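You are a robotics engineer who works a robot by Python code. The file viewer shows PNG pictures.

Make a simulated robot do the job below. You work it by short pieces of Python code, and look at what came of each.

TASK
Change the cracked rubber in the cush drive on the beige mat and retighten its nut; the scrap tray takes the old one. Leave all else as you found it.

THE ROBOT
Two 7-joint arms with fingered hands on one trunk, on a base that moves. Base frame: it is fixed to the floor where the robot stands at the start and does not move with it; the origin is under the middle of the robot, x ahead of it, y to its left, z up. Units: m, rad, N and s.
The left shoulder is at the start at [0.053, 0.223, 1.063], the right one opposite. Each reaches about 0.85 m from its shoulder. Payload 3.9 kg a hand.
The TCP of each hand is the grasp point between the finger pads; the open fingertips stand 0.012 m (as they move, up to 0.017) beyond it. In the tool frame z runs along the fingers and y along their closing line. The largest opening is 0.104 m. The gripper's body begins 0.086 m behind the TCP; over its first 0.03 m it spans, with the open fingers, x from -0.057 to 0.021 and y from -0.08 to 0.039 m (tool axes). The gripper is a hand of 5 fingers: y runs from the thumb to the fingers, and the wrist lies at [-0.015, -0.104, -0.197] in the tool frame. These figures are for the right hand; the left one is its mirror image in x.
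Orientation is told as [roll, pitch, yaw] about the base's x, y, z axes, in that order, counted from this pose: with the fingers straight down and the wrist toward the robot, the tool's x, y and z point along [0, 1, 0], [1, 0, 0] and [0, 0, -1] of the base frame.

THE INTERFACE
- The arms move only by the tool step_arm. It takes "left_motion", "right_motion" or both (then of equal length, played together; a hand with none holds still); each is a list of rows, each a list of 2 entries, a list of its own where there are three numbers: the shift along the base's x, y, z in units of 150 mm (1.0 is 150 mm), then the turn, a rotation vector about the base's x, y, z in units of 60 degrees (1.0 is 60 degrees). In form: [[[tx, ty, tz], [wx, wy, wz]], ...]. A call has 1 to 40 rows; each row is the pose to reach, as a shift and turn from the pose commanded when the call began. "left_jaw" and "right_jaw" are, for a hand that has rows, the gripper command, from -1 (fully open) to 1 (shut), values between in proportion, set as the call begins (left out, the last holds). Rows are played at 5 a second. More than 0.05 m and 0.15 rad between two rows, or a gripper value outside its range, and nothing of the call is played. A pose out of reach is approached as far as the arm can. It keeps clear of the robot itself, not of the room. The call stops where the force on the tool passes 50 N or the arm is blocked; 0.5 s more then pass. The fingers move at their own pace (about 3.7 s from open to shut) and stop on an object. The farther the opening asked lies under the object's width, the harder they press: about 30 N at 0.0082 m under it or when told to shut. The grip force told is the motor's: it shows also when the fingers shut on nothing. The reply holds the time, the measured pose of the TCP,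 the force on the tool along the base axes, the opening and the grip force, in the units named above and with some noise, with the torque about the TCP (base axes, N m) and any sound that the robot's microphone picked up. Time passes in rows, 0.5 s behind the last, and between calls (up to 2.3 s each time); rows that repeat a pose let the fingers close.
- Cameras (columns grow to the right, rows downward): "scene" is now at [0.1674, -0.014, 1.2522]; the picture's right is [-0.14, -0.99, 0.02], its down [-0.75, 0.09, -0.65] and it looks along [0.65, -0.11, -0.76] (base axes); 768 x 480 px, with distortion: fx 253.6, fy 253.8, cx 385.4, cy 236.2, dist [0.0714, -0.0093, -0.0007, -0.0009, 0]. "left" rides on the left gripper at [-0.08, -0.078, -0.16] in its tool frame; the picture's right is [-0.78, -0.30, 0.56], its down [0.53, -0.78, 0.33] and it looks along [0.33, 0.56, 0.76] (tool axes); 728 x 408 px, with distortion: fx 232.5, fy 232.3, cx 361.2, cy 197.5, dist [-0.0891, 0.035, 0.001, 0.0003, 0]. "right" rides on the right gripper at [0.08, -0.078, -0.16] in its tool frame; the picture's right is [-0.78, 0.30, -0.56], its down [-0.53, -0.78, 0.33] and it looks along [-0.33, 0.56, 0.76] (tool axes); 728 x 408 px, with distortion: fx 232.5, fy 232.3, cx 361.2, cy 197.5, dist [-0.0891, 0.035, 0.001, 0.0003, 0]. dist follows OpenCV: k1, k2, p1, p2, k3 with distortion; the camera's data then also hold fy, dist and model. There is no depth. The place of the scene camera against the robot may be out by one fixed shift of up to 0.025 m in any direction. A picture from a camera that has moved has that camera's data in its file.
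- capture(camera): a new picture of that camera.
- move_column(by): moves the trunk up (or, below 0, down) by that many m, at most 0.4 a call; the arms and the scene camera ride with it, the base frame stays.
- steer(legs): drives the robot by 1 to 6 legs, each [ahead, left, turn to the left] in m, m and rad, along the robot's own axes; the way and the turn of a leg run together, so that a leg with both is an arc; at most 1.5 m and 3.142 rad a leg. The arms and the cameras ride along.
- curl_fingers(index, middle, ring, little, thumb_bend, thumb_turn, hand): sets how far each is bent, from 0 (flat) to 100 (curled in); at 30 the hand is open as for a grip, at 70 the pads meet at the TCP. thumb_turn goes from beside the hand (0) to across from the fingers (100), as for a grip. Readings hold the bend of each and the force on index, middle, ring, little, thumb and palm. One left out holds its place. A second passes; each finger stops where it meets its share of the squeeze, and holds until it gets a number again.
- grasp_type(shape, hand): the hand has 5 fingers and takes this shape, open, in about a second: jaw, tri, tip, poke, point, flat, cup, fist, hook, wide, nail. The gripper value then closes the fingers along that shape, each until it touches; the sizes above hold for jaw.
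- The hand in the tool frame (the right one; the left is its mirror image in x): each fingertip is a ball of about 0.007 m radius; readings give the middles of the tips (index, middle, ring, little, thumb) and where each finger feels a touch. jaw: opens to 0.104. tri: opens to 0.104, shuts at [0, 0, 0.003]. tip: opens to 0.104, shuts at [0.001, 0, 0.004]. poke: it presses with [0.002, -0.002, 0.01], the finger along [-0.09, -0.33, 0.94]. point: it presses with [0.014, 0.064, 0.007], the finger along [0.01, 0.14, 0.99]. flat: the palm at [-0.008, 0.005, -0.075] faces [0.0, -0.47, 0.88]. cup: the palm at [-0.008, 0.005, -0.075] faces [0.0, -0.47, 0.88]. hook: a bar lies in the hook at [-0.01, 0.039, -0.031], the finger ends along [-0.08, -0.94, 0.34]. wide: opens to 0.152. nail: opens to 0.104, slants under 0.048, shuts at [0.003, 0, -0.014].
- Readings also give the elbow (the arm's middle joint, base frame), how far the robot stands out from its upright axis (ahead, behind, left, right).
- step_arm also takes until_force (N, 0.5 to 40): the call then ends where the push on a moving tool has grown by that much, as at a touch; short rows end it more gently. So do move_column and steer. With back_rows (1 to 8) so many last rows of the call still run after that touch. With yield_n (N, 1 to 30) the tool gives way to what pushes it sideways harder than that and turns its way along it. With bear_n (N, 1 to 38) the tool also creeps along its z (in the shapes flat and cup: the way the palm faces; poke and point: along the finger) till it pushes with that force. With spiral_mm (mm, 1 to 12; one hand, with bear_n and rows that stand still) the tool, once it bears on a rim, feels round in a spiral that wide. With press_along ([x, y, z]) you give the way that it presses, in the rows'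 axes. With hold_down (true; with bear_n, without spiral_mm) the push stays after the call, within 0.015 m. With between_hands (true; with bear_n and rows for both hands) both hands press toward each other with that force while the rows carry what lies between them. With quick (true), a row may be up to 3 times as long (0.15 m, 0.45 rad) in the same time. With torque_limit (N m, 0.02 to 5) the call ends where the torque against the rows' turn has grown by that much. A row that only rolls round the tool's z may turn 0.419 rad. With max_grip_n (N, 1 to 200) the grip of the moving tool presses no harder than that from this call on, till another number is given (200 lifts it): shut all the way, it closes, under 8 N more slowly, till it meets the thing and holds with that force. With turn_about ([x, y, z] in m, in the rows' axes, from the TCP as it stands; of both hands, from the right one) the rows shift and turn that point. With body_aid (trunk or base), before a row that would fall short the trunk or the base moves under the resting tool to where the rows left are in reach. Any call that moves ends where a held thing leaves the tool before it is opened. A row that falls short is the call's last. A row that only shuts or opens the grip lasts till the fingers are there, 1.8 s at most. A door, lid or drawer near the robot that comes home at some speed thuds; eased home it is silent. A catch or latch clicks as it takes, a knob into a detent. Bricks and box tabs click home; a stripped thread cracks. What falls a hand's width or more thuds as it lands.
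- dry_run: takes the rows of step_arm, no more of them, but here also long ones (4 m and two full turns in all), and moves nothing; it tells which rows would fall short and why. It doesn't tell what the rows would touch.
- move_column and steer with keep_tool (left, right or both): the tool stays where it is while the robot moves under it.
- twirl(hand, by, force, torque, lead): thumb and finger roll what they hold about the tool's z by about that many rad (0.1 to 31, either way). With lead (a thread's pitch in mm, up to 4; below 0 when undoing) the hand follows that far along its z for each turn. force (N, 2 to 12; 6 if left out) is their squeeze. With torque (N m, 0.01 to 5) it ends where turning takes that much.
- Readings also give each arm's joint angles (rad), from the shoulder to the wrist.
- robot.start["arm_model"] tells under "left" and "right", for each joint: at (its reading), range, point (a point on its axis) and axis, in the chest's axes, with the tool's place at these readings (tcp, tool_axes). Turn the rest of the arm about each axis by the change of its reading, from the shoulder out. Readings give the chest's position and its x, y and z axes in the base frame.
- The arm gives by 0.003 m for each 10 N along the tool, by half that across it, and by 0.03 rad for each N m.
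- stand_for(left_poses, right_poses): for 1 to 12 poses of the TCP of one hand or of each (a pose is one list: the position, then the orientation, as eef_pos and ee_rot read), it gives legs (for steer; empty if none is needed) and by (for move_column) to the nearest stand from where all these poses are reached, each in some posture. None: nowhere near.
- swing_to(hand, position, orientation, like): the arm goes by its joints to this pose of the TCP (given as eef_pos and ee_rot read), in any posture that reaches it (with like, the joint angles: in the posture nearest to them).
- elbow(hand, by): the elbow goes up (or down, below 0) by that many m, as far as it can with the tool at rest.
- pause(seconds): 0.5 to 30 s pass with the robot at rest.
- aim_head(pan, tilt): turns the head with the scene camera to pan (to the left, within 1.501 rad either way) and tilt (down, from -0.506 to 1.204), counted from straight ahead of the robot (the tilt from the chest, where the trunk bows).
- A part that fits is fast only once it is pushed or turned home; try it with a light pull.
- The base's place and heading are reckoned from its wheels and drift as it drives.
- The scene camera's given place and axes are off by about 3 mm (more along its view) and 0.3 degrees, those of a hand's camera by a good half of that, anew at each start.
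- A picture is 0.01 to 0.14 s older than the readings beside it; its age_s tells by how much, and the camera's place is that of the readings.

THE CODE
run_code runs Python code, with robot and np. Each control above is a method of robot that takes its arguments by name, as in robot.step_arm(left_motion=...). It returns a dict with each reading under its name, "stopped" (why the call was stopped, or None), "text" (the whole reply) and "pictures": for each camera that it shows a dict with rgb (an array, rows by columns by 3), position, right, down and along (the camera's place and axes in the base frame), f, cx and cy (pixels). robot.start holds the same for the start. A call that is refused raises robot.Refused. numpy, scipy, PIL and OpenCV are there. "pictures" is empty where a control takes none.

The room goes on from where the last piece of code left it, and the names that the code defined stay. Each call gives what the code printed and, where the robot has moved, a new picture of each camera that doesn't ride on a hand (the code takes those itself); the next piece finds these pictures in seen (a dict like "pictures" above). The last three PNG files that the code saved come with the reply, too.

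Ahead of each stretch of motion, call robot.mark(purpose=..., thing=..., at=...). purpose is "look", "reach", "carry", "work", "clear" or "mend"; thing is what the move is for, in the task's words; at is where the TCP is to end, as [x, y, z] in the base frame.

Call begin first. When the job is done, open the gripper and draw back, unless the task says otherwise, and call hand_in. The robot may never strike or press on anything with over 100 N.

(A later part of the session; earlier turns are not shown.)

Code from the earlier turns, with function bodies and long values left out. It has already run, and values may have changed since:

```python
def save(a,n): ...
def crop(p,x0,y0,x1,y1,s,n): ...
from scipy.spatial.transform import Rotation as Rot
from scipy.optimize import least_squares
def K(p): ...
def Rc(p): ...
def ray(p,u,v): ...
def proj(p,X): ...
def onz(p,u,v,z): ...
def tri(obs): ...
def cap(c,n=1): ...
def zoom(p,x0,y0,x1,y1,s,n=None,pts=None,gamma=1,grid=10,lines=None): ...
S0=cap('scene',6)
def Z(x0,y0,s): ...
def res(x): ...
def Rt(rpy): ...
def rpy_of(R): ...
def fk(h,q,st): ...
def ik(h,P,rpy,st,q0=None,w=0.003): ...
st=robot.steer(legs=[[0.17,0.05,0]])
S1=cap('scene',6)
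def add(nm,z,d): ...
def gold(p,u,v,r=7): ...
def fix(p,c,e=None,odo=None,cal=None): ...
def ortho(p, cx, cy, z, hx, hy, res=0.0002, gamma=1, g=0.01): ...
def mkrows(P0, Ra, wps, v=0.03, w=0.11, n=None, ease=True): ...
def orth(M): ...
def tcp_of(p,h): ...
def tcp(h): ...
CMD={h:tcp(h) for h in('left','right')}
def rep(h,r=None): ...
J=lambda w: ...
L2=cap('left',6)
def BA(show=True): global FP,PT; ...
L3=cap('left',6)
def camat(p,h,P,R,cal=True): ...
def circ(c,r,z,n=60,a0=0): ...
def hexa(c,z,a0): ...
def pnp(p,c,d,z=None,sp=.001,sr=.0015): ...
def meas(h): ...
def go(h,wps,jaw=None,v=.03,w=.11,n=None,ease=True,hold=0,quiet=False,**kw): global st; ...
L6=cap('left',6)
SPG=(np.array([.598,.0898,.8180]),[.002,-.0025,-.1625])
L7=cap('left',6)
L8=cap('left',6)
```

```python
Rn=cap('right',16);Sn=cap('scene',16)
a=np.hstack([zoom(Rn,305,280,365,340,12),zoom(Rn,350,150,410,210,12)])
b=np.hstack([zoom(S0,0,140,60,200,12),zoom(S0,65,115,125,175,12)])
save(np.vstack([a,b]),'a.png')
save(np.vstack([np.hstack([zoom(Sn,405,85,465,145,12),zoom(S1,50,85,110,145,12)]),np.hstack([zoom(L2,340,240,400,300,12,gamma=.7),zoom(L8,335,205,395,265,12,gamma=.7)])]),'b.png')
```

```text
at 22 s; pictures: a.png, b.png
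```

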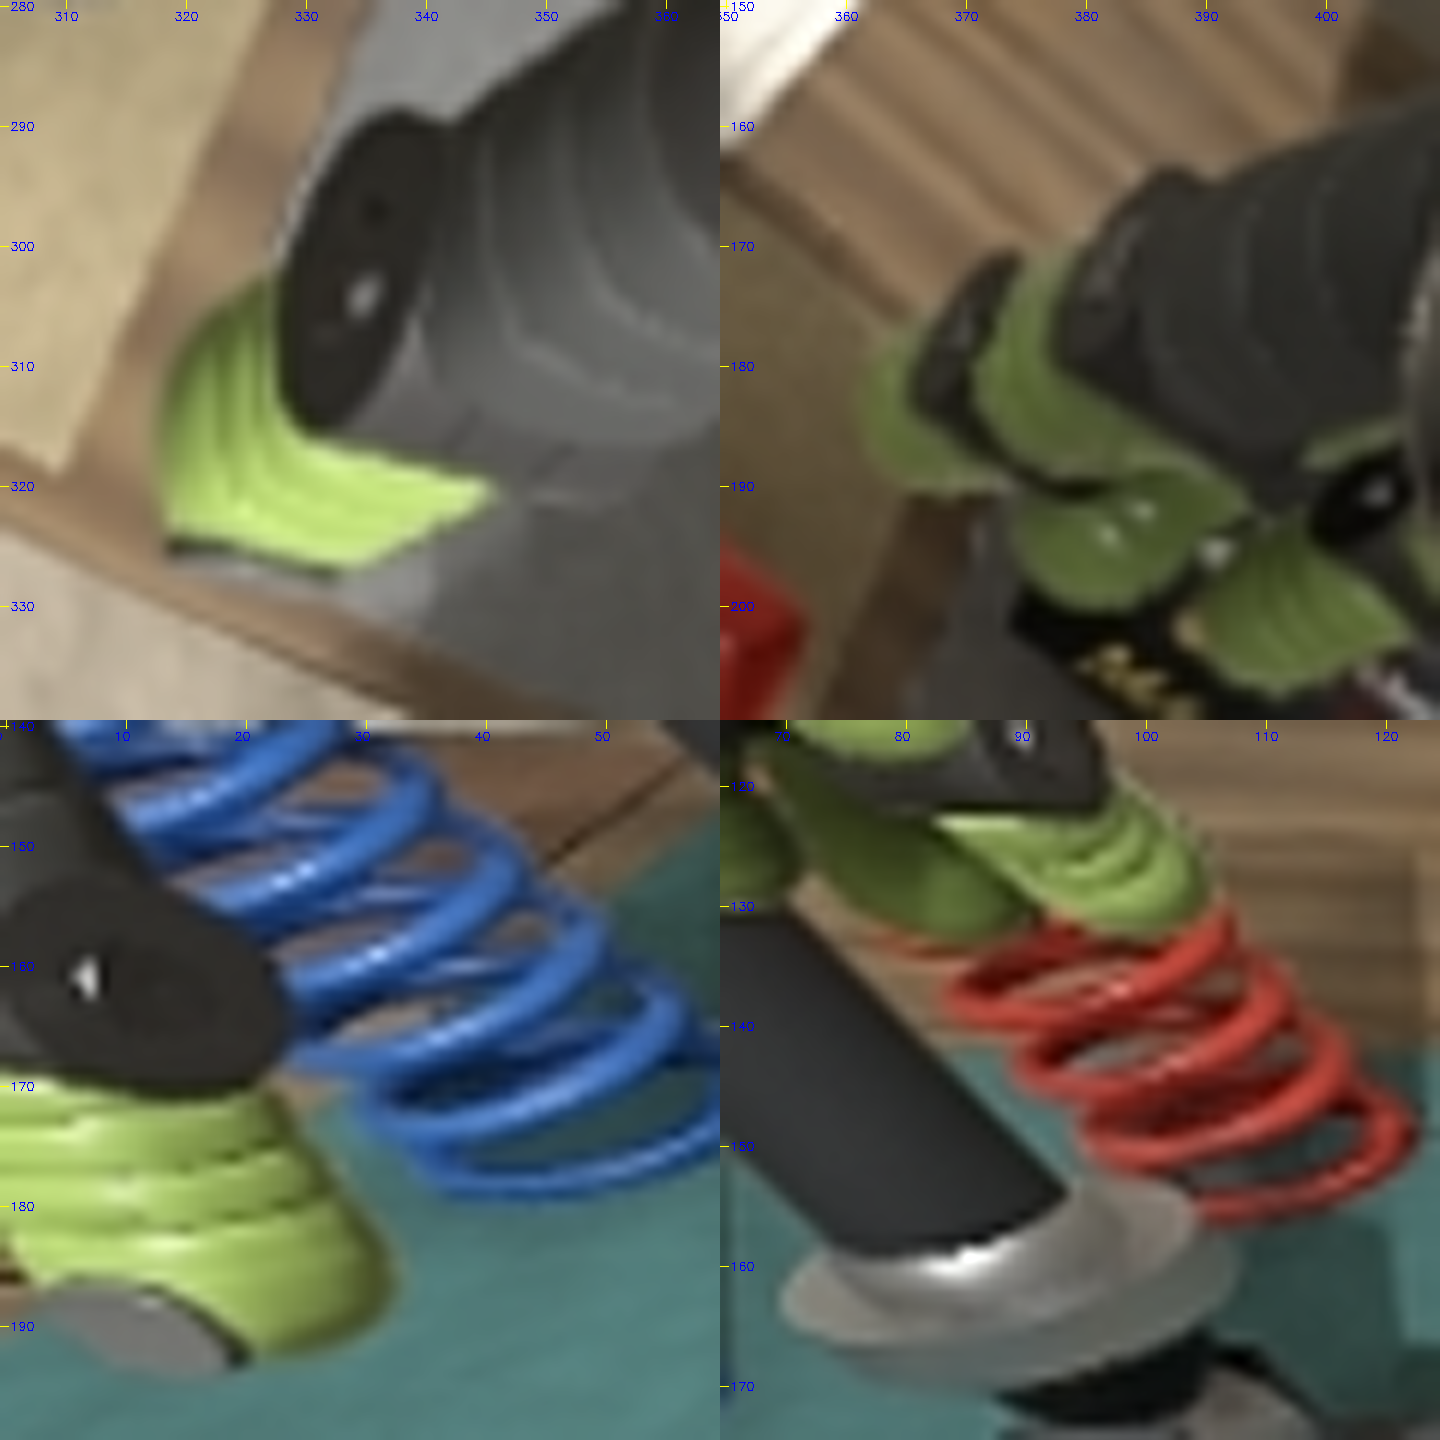

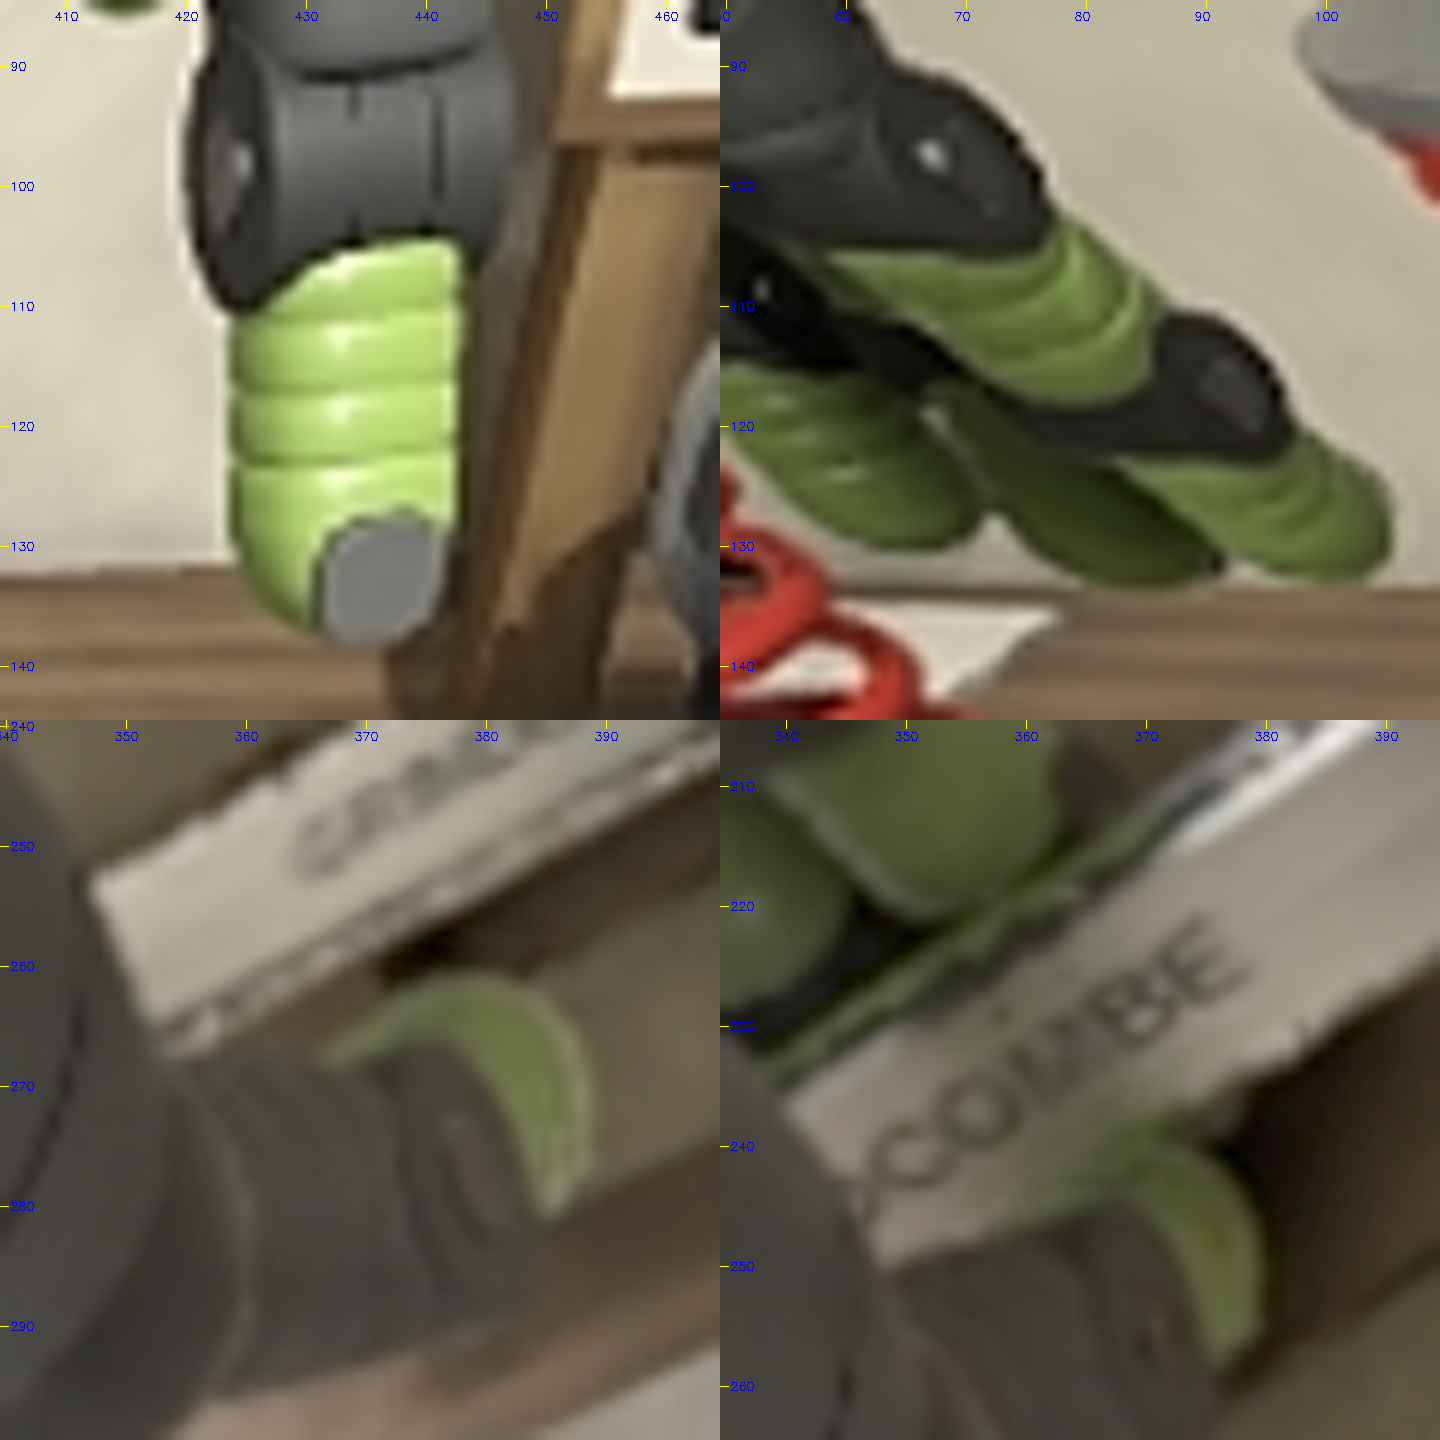

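```python
def toolcam(p,h): return camat(p,h,np.zeros(3),np.eye(3))
def onx(p,u,v,x):
    o,d=ray(p,u,v); return o+d*(x-o[0])/d[0]
T8=toolcam(L8,'left');T3=toolcam(L3,'left');T2=toolcam(L2,'left')
for x in(-.005,-.008,-.011): print(x,onx(T8,371.3,256.2,x),onx(T3,373.7,260,x),onx(T2,377.5,276,x),'index dip',onx(T3,366.3,210,x-.005))
print(proj(T3,[[-0.006, 0.0121, 0.0053], [0.011, 0.0102, 0.004], [-0.0023, -0.0167, 0.003]]))
# open right thumb: hand camera + scene camera
Pr,Rr=np.array([.596,-.0456,1.1314]),Rt([-.001,.003,-.002])
Rf=camat(Rn,'right',Pr,Rr);Sf=fix(Sn,'S')
for a,b in[((334.5,304.5),(424.5,98)),((318.5,325),(435,138)),((332,327),(438,126.5))]:
    X,e=tri([(Rf,*a),(Sf,*b)]);print(Rr.T@(X-Pr),e)
zoom(T3,330,190,445,275,12,'b.png',gamma=.5,pts=[[-0.006, 0.0121, 0.0053], [0.011, 0.0102, 0.004], [-0.0023, -0.0167, 0.003],[-0.0071, 0.008, 0.0043], [0.0099, 0.0066, 0.0036],[-0.002, -0.0113, 0.0026]])
zoom(Sf,385,55,465,145,12,'a.png',pts=[Pr+Rr@np.array(t) for t in st['right_fingertips']])
```

```text
-0.005 [-0.005  -0.0209 -0.0163] [-0.005  -0.0237 -0.0146] [-0.005  -0.0361 -0.0174] index dip [-0.01    0.0214 -0.0062]
-0.008 [-0.008  -0.0232 -0.0222] [-0.008  -0.0259 -0.0207] [-0.008  -0.0379 -0.0233] index dip [-0.013   0.017  -0.0131]
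-0.011 [-0.011  -0.0256 -0.0282] [-0.011  -0.0282 -0.0267] [-0.011  -0.0396 -0.0292] index dip [-0.016   0.0126 -0.0199]
[[373.1069 224.7253]
 [357.9074 235.5868]
 [379.517  256.2382]]
[ 0.0103 -0.0561 -0.023 ] [array([0.5, 0.2]), array([-0.4,  0.2])]
[ 0.0014 -0.0684  0.0044] [array([2.1, 1.1]), array([-1.9,  0.8])]
[-0.0018 -0.0669 -0.0053] [array([-0.4, -0.2]), array([ 0.3, -0.2])]
at 22 s; pictures: b.png, a.png
```

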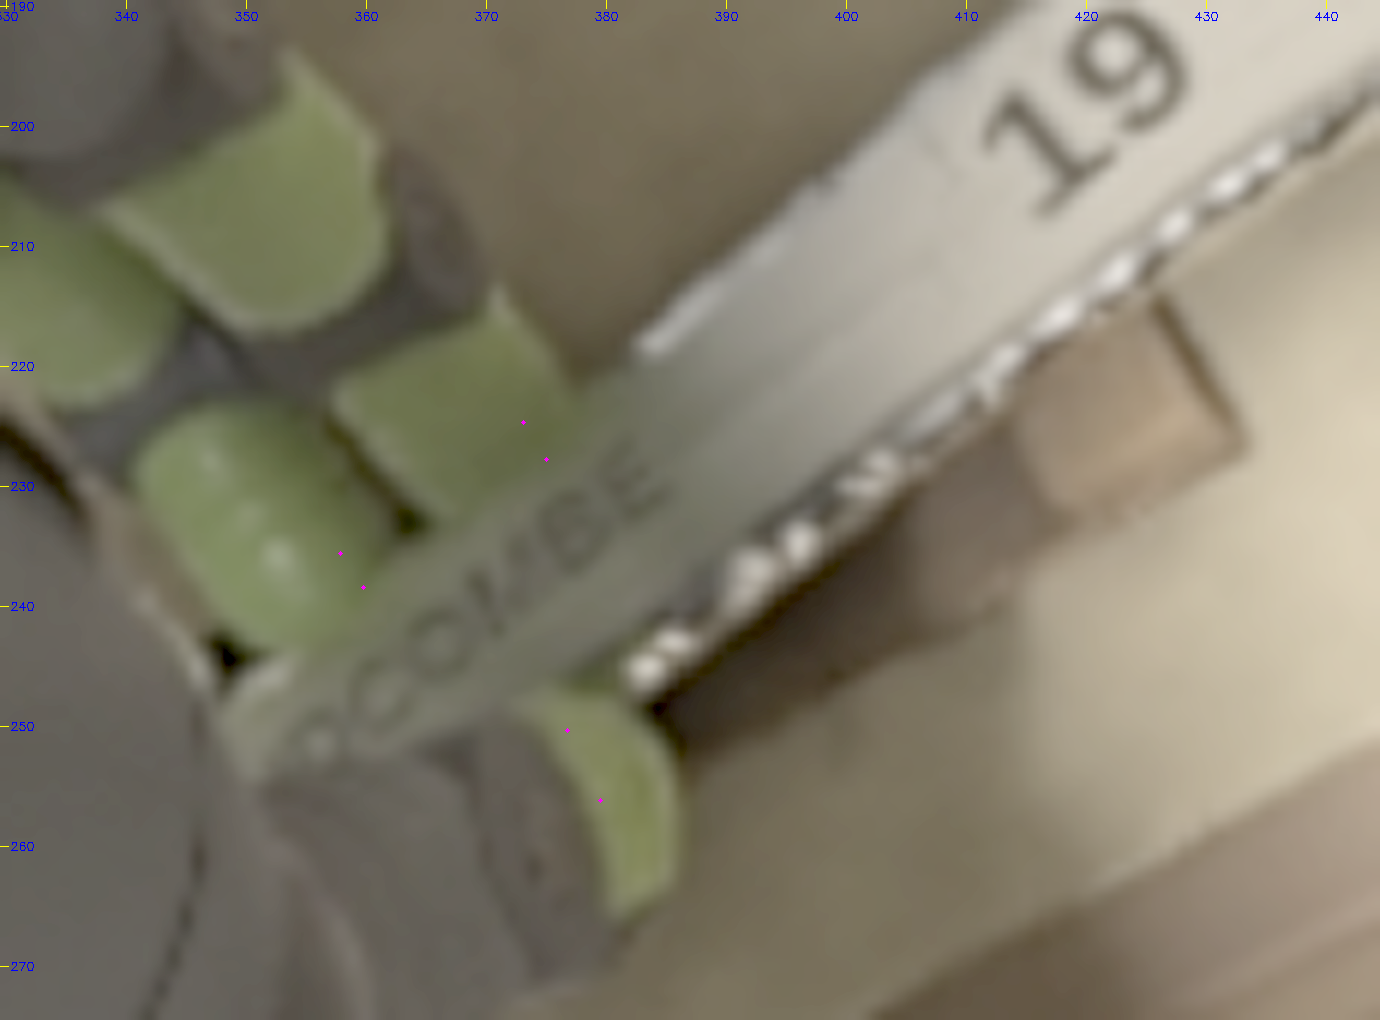

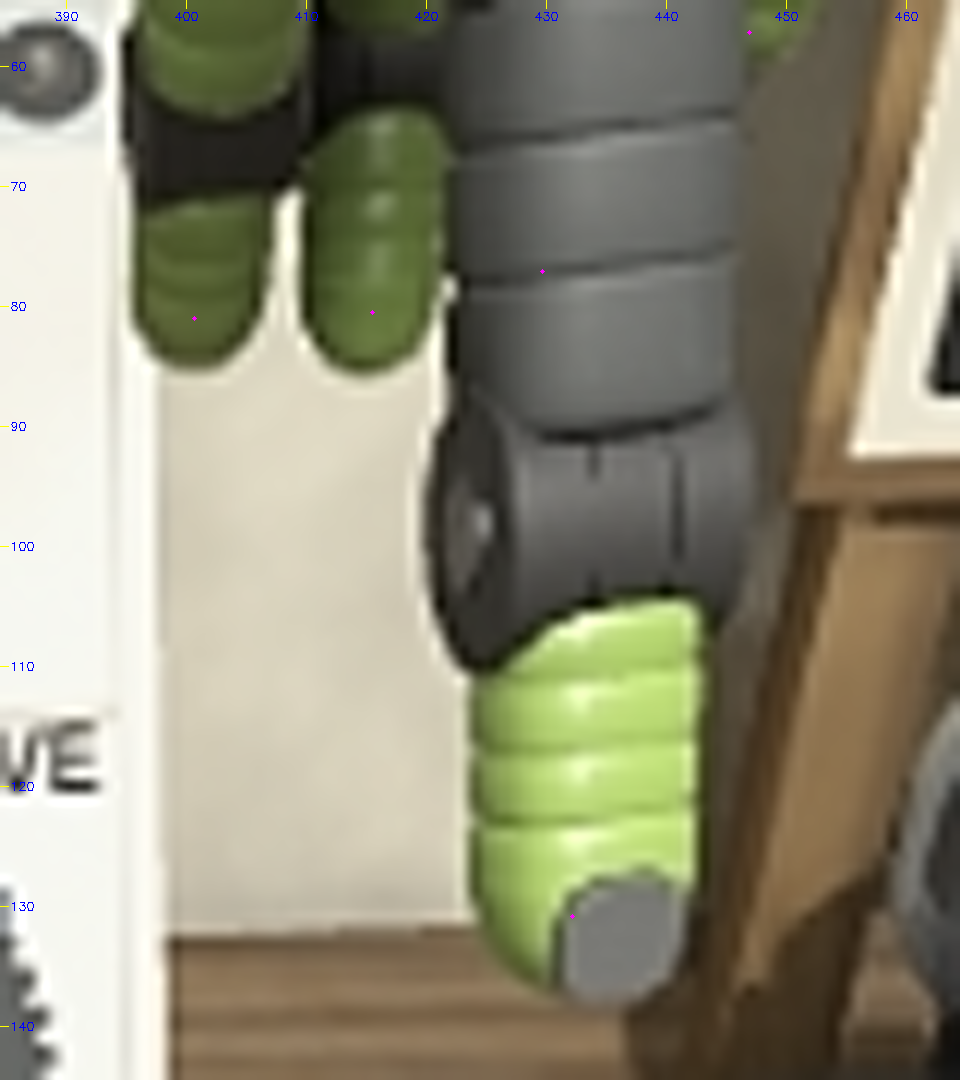

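```python
go('left',[SPG],jaw=J(.032),hold=3)
L9=cap('left',6)
save(ortho(fix(L9,'L'),.6,.06,.819,.04,.09,.00013,gamma=.7),'b.png');print(st['left_fingertips'],st['left_bend'])
```

```text
t 24.3 STOP None
  left tcp [0.5979 0.0913 0.8188] [ 0.0025 -0.0049 -0.1631] read [0.5987, 0.0888, 0.8168] [0.002, -0.002, -0.163] cmd [0.598  0.0898 0.818 ] [ 0.002  -0.0025 -0.1625]
  F [-0.8, -0.6, 1.0] M [-0.01, 0.03, 0.0] w 0.0323 g 0.1 ff [0.0, 0.1, 0.0, 0.0, 0.1, 0.0]
   left_mean force [-0.03, 0.14, -0.5]
   right_mean force [-0.01, -0.21, 0.05]
   left joints allow a turn about the tool's z of [4.189, -1.571]
[[-0.0061, 0.0233, 0.0035], [0.0116, 0.0227, 0.0039], [0.0269, 0.0243, 0.0008], [0.0421, 0.0246, -0.0124], [0.0003, -0.0234, 0.0022]] [58.0, 57.0, 58.0, 58.0, 57.0, 100.0]
at 24 s; pictures: scene, b.png
```

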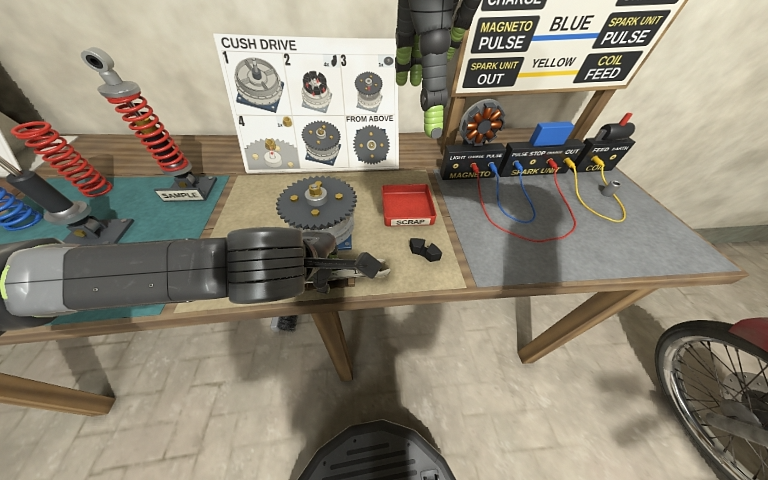

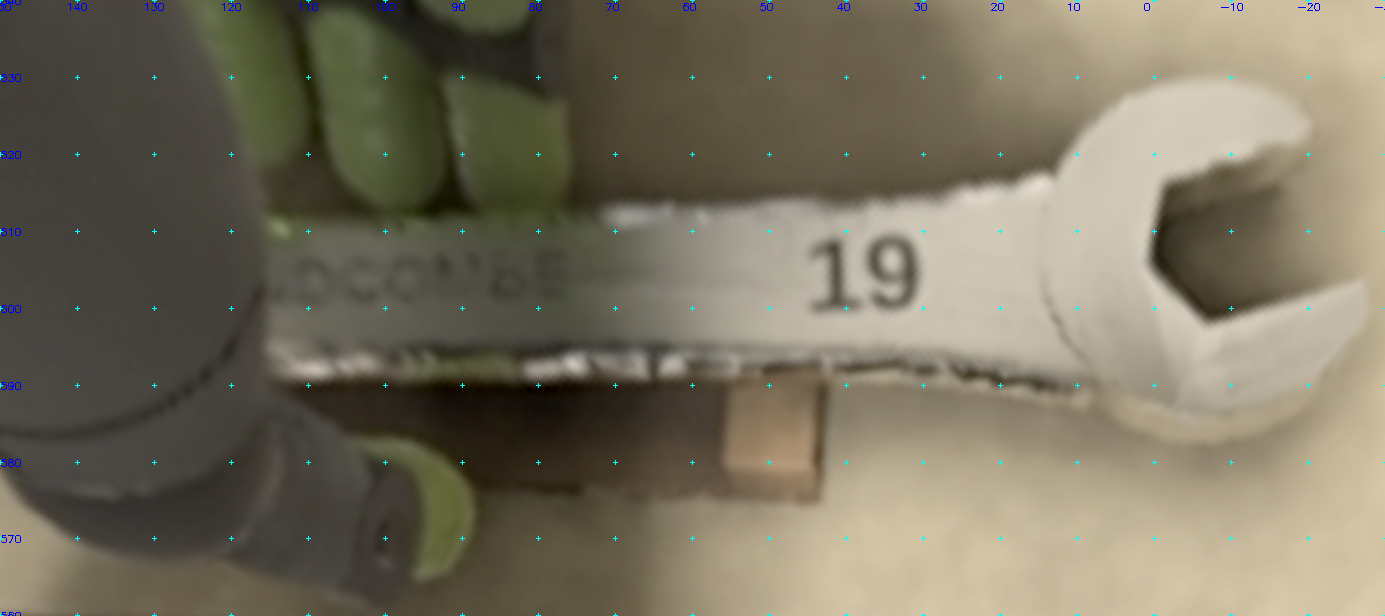

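```python
SPG=(np.array([.598,.0898,.8193]),[.002,-.07,-.1625])
go('left',[SPG],quiet=True)
def curl(h,**k):
    global st
    st=robot.curl_fingers(hand=h,**k);rep(h);print('  tips',st[h+'_fingertips'],st[h+'_bend'])
curl('left',index=65.5,middle=66.5,ring=68,thumb_bend=63.2)
L9=cap('left',6);zoom(L9,300,110,560,310,5,'a.png',gamma=.8)
```

```text
t 26.2 STOP None
  left tcp [0.5982 0.0905 0.8195] [ 0.0025 -0.0631 -0.1627] read [0.5997, 0.0897, 0.8182] [0.004, -0.062, -0.162] cmd [0.598  0.0898 0.8193] [ 0.002  -0.07   -0.1625]
  F [0.8, -0.1, 1.0] M [0.0, 0.0, 0.03] w 0.0213 g 0.9 ff [0.4, 0.5, 0.0, 0.0, 0.3, 0.1]
   left_mean force [0.3, 0.06, 0.08]
   left_touch [[-0.0078, 0.0114, 0.0047], [0.0096, 0.0076, 0.0027], None, None, None]
   right_mean force [-0.02, 0.2, 0.15]
  tips [[-0.0072, 0.0184, 0.0045], [0.0109, 0.0138, 0.0036], [0.0282, 0.0135, 0.0005], [0.0434, 0.024, -0.0122], [0.0002, -0.0182, 0.003]] [61.0, 65.0, 65.0, 58.0, 62.0, 100.0]
at 26 s; pictures: scene, a.png
```

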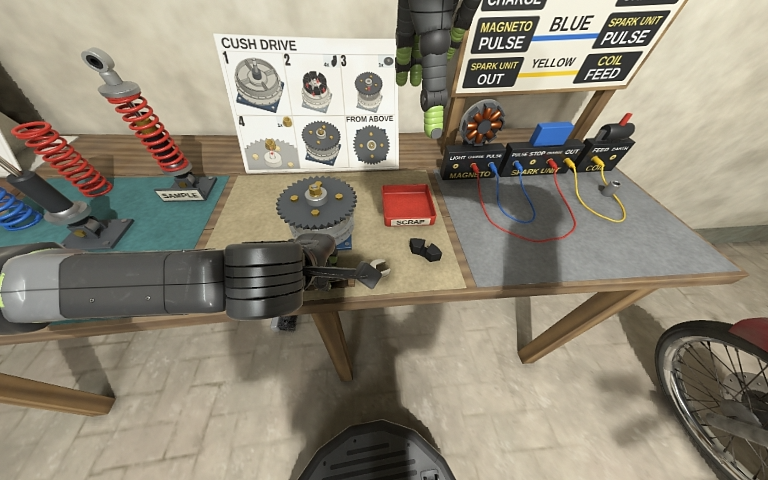

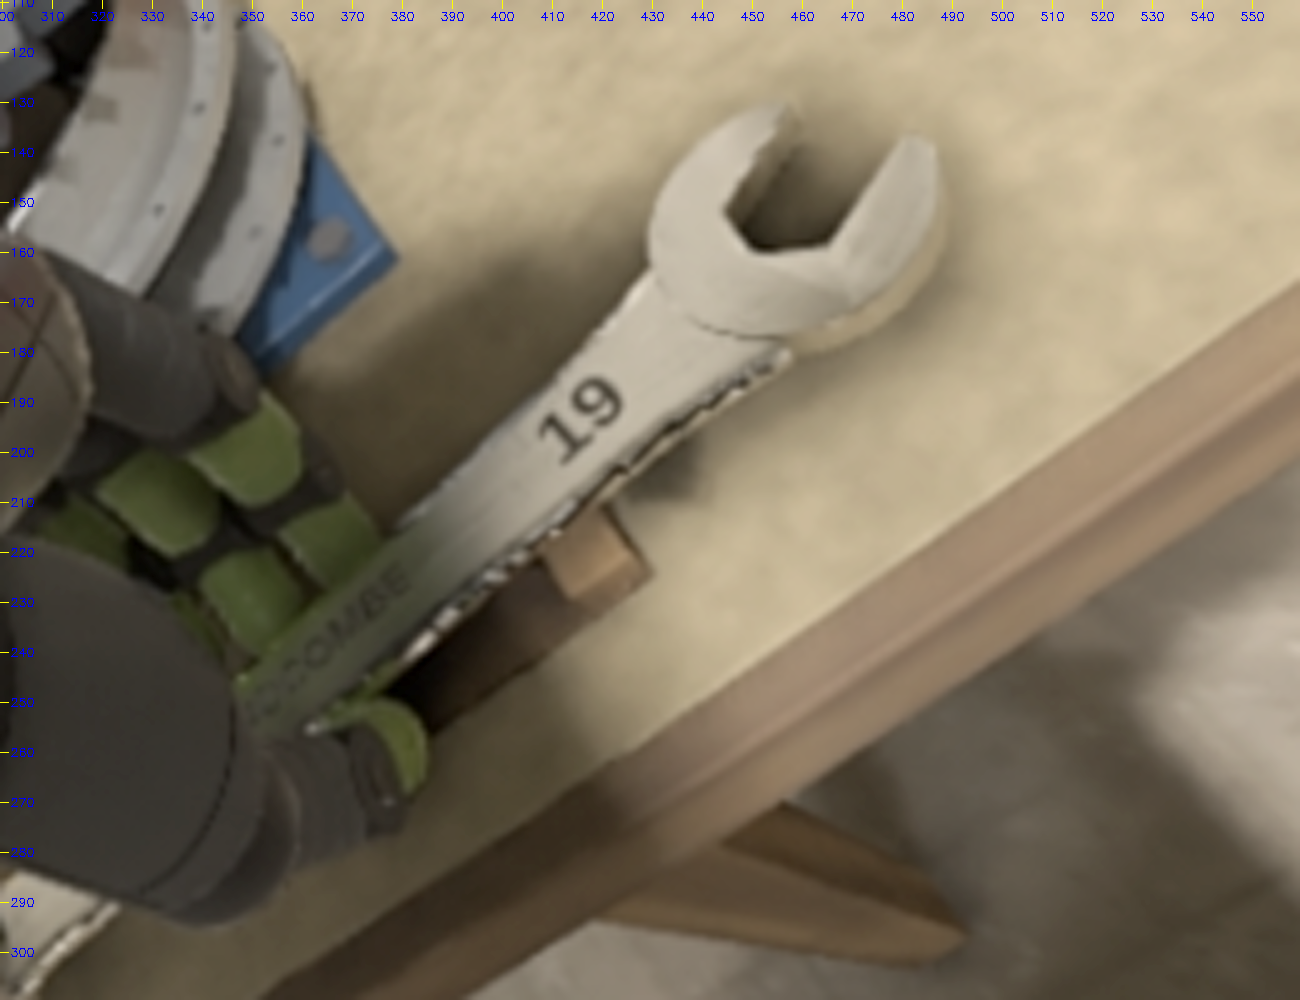

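```python
curl('left',index=63.5,middle=67,ring=69,thumb_bend=66)
L10=cap('left',6);zoom(L10,300,110,560,310,5,'a.png',gamma=.8)
```

```text
t 27.2 STOP None
  left tcp [0.5979 0.0905 0.8193] [ 0.0029 -0.0629 -0.1629] read [0.5994, 0.0897, 0.818] [0.004, -0.062, -0.162] cmd [0.598  0.0898 0.8193] [ 0.002  -0.07   -0.1625]
  F [-0.8, 0.7, -0.3] M [0.02, -0.03, 0.02] w 0.0184 g 5.6 ff [1.4, 3.1, 0.8, 0.1, 5.4, 0.0]
   left_mean force [0.3, -0.31, 0.34]
   left_touch [[-0.0084, 0.0106, 0.0045], [0.0099, 0.007, 0.0039], [0.0262, 0.0035, -0.0015], None, [0.0014, -0.0111, 0.0021]]
   right_mean force [0.08, 0.0, -0.08]
  tips [[-0.0055, 0.0158, 0.0037], [0.0108, 0.0117, 0.005], [0.0274, 0.0091, 0.0012], [0.0434, 0.024, -0.0122], [0.0003, -0.0174, 0.0035]] [63.0, 66.0, 68.0, 58.0, 67.0, 100.0]
at 27 s; pictures: scene, a.png
```

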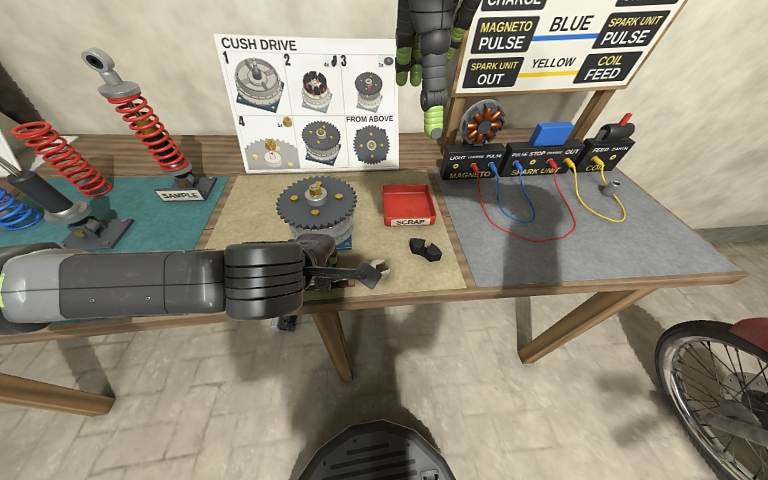

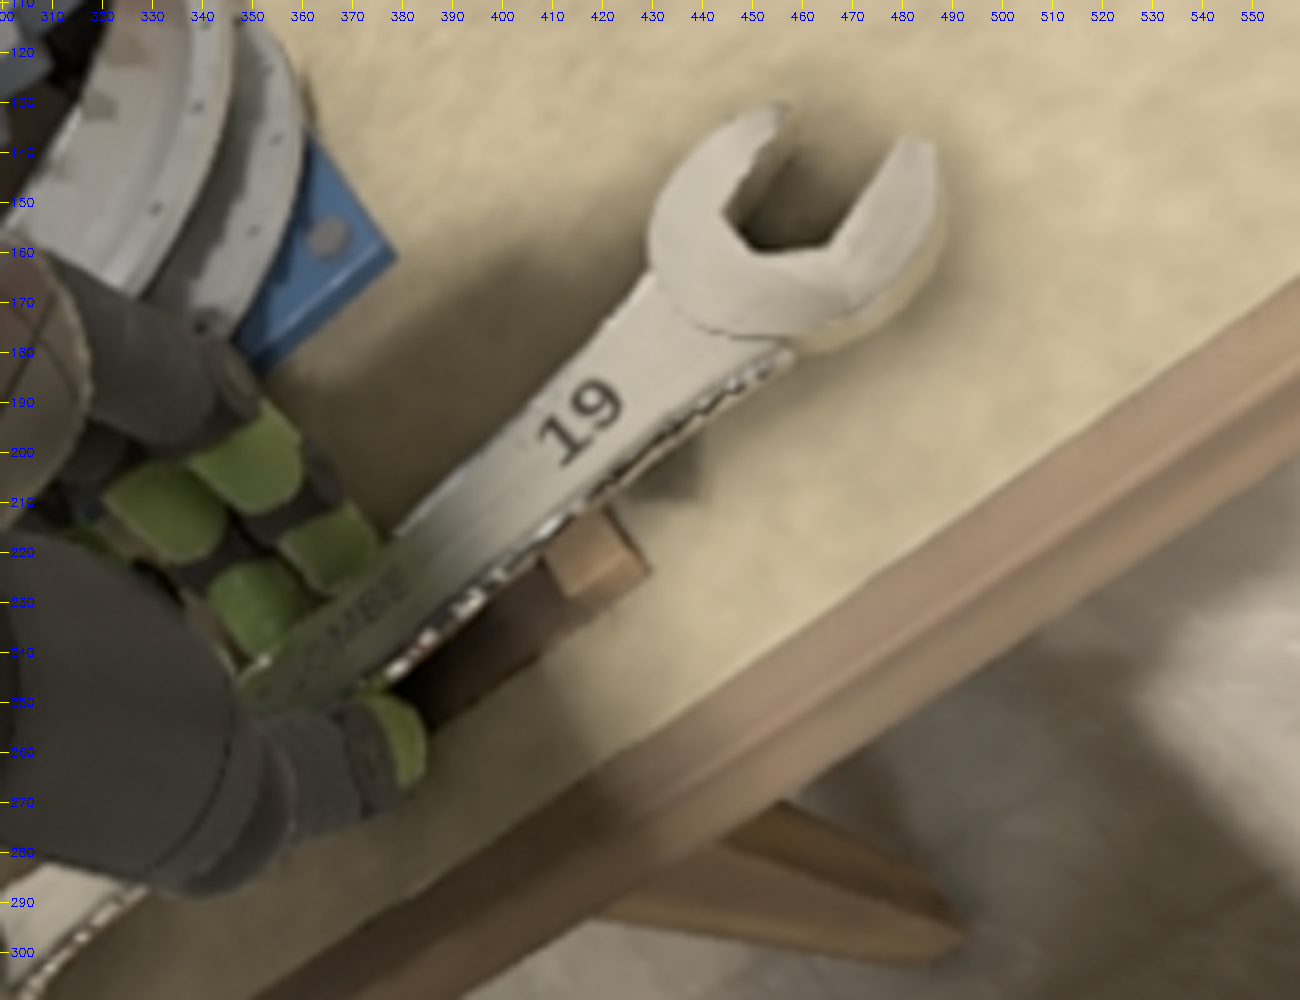

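```python
robot.mark(purpose='carry',thing='spanner to the nut',at=[.716,.198,.924])
go('left',[([.596,.0898,.831],SPG[1])],n=4,hold=2);print(st['left_fingertips'])
L11=cap('left',6);zoom(L11,300,110,560,310,5,'a.png',gamma=.8)
```

```text
t 28.5 STOP None
  left tcp [0.5969 0.0906 0.8307] [ 0.0022 -0.0641 -0.1636] read [0.5948, 0.0906, 0.8305] [0.004, -0.062, -0.162] cmd [0.596  0.0898 0.831 ] [ 0.002  -0.07   -0.1625]
  F [0.3, -0.1, -1.6] M [-0.02, 0.03, -0.02] w 0.0186 g 5.5 ff [1.8, 3.1, 0.4, 0.0, 5.2, 0.0]
   left_mean force [0.02, -0.11, -1.33]
   left_touch [[-0.0075, 0.0109, 0.0039], [0.0094, 0.0066, 0.0038], [0.0269, 0.0037, -0.0001], None, [0.0012, -0.0109, 0.0017]]
   right_mean force [-0.36, -0.4, 0.18]
   left joints allow a turn about the tool's z of [4.363, -1.396]
[[-0.007, 0.0168, 0.0042], [0.0108, 0.0117, 0.005], [0.0274, 0.0091, 0.0012], [0.0434, 0.024, -0.0122], [-0.0002, -0.0155, 0.0036]]
at 29 s; pictures: scene, a.png
```

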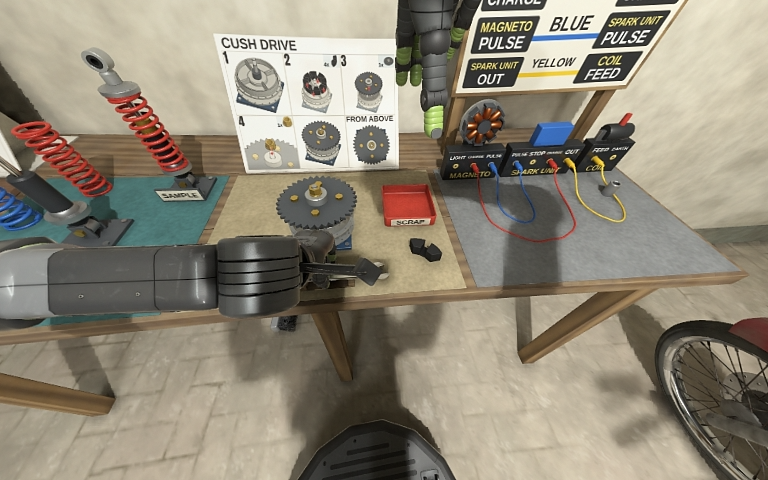

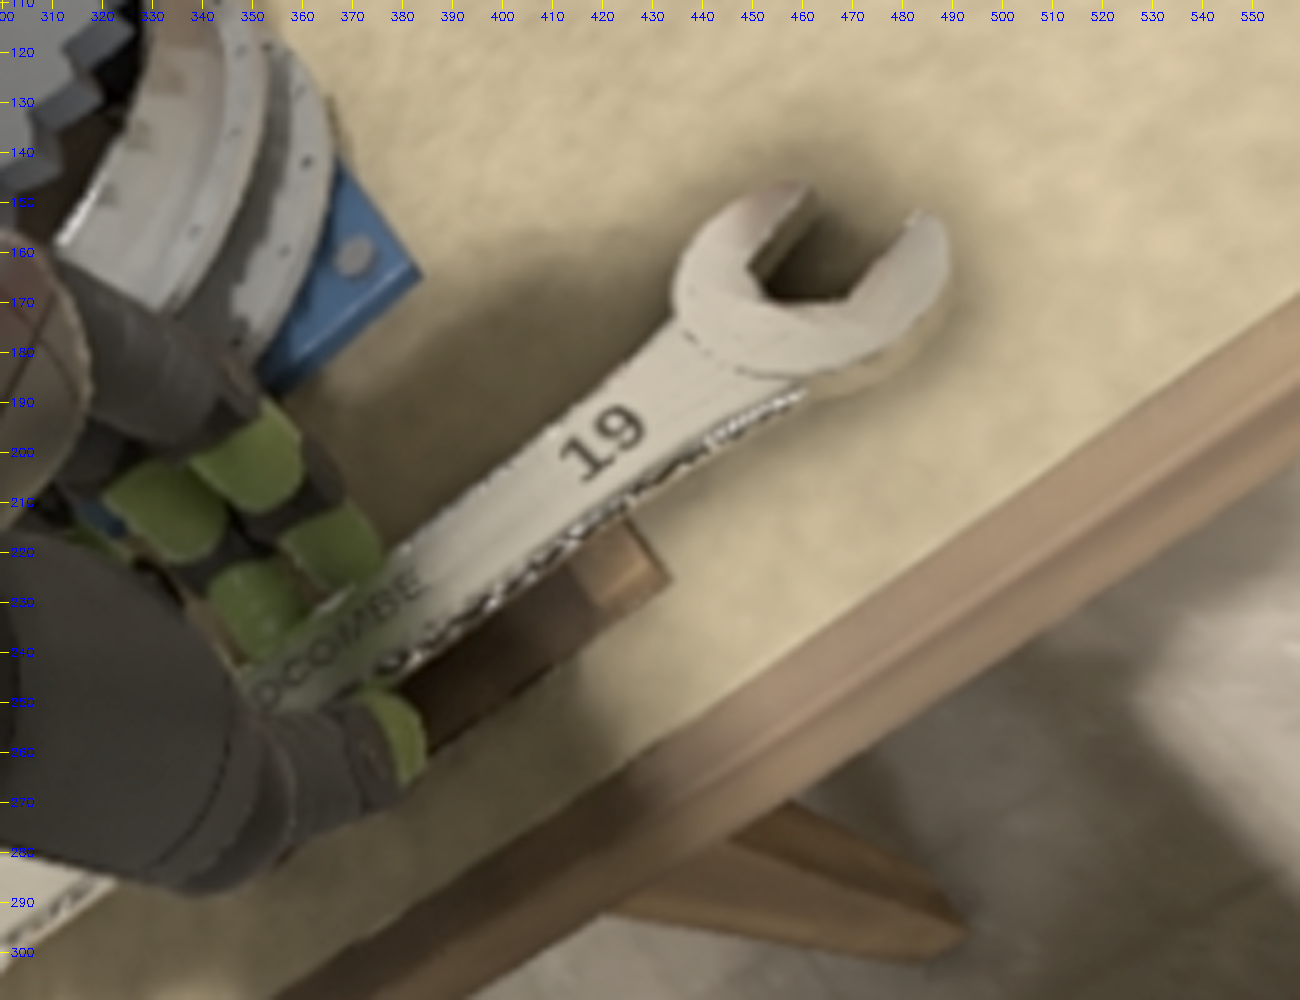

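```python
L11=cap('left',12);S11=cap('scene',12);R11=cap('right',12)
save(np.vstack([zoom(L10,340,120,500,265,5,gamma=.8),zoom(L11,340,120,500,265,5,gamma=.8)]),'a.png')
zoom(L11,220,200,400,380,7,'b.png',gamma=.8)
zoom(R11,100,170,280,290,8,'c.png',gamma=.8)
z=Z(300,110,5)
L10f=camat(L10,'left',np.array([.5985,.09,.8188]),Rt([.0033,-.0627,-.1626]))
c10={'jA':(722,212),'jV':(753,254),'jB':(829,245),'jBt':(908,134),'19':(581,421),'E':(398,588)}
c11={'jA':(746,268),'jV':(768,302),'jB':(846,300),'jBt':(918,212),'19':(603,441),'E':(410,584)}
SM={k:onz(L10f,*z(*v),.820 if k[0]=='j' else .819) for k,v in c10.items()};print(SM)
def fitpose(p,model,cl,z,c0):
    X=np.array([model[k] for k in cl])-c0;uv=np.array([z(*v) for v in cl.values()])
    s=least_squares(lambda x:(proj(p,Rot.from_rotvec(x[3:]).apply(X)+x[:3])-uv).ravel(),np.r_[c0,0,0,0]);return s.x,s.fun
print(fitpose(camat(L11,'left',np.array([.596,.0905,.8306]),Rt([.0033,-.063,-.1626])),SM,c11,z,np.array([.598,.09,.819])))
```

```text
{'jA': array([ 0.6147, -0.0019,  0.82  ]), 'jV': array([ 0.6047, -0.0003,  0.82  ]), 'jB': array([ 0.597 , -0.0085,  0.82  ]), 'jBt': array([ 0.6028, -0.0282,  0.82  ]), '19': array([0.6025, 0.0363, 0.819 ]), 'E': array([0.6006, 0.0769, 0.819 ])}
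(array([0.598 , 0.0898, 0.8279, 0.1773, 0.0784, 0.0127]), array([-0.2735, -0.1118,  0.9311,  0.3294, -0.4547, -0.149 , -0.0118, -0.0073, -0.231 , -0.108 ,  0.0431,  0.0473]))
at 29 s; pictures: a.png, b.png, c.png
```

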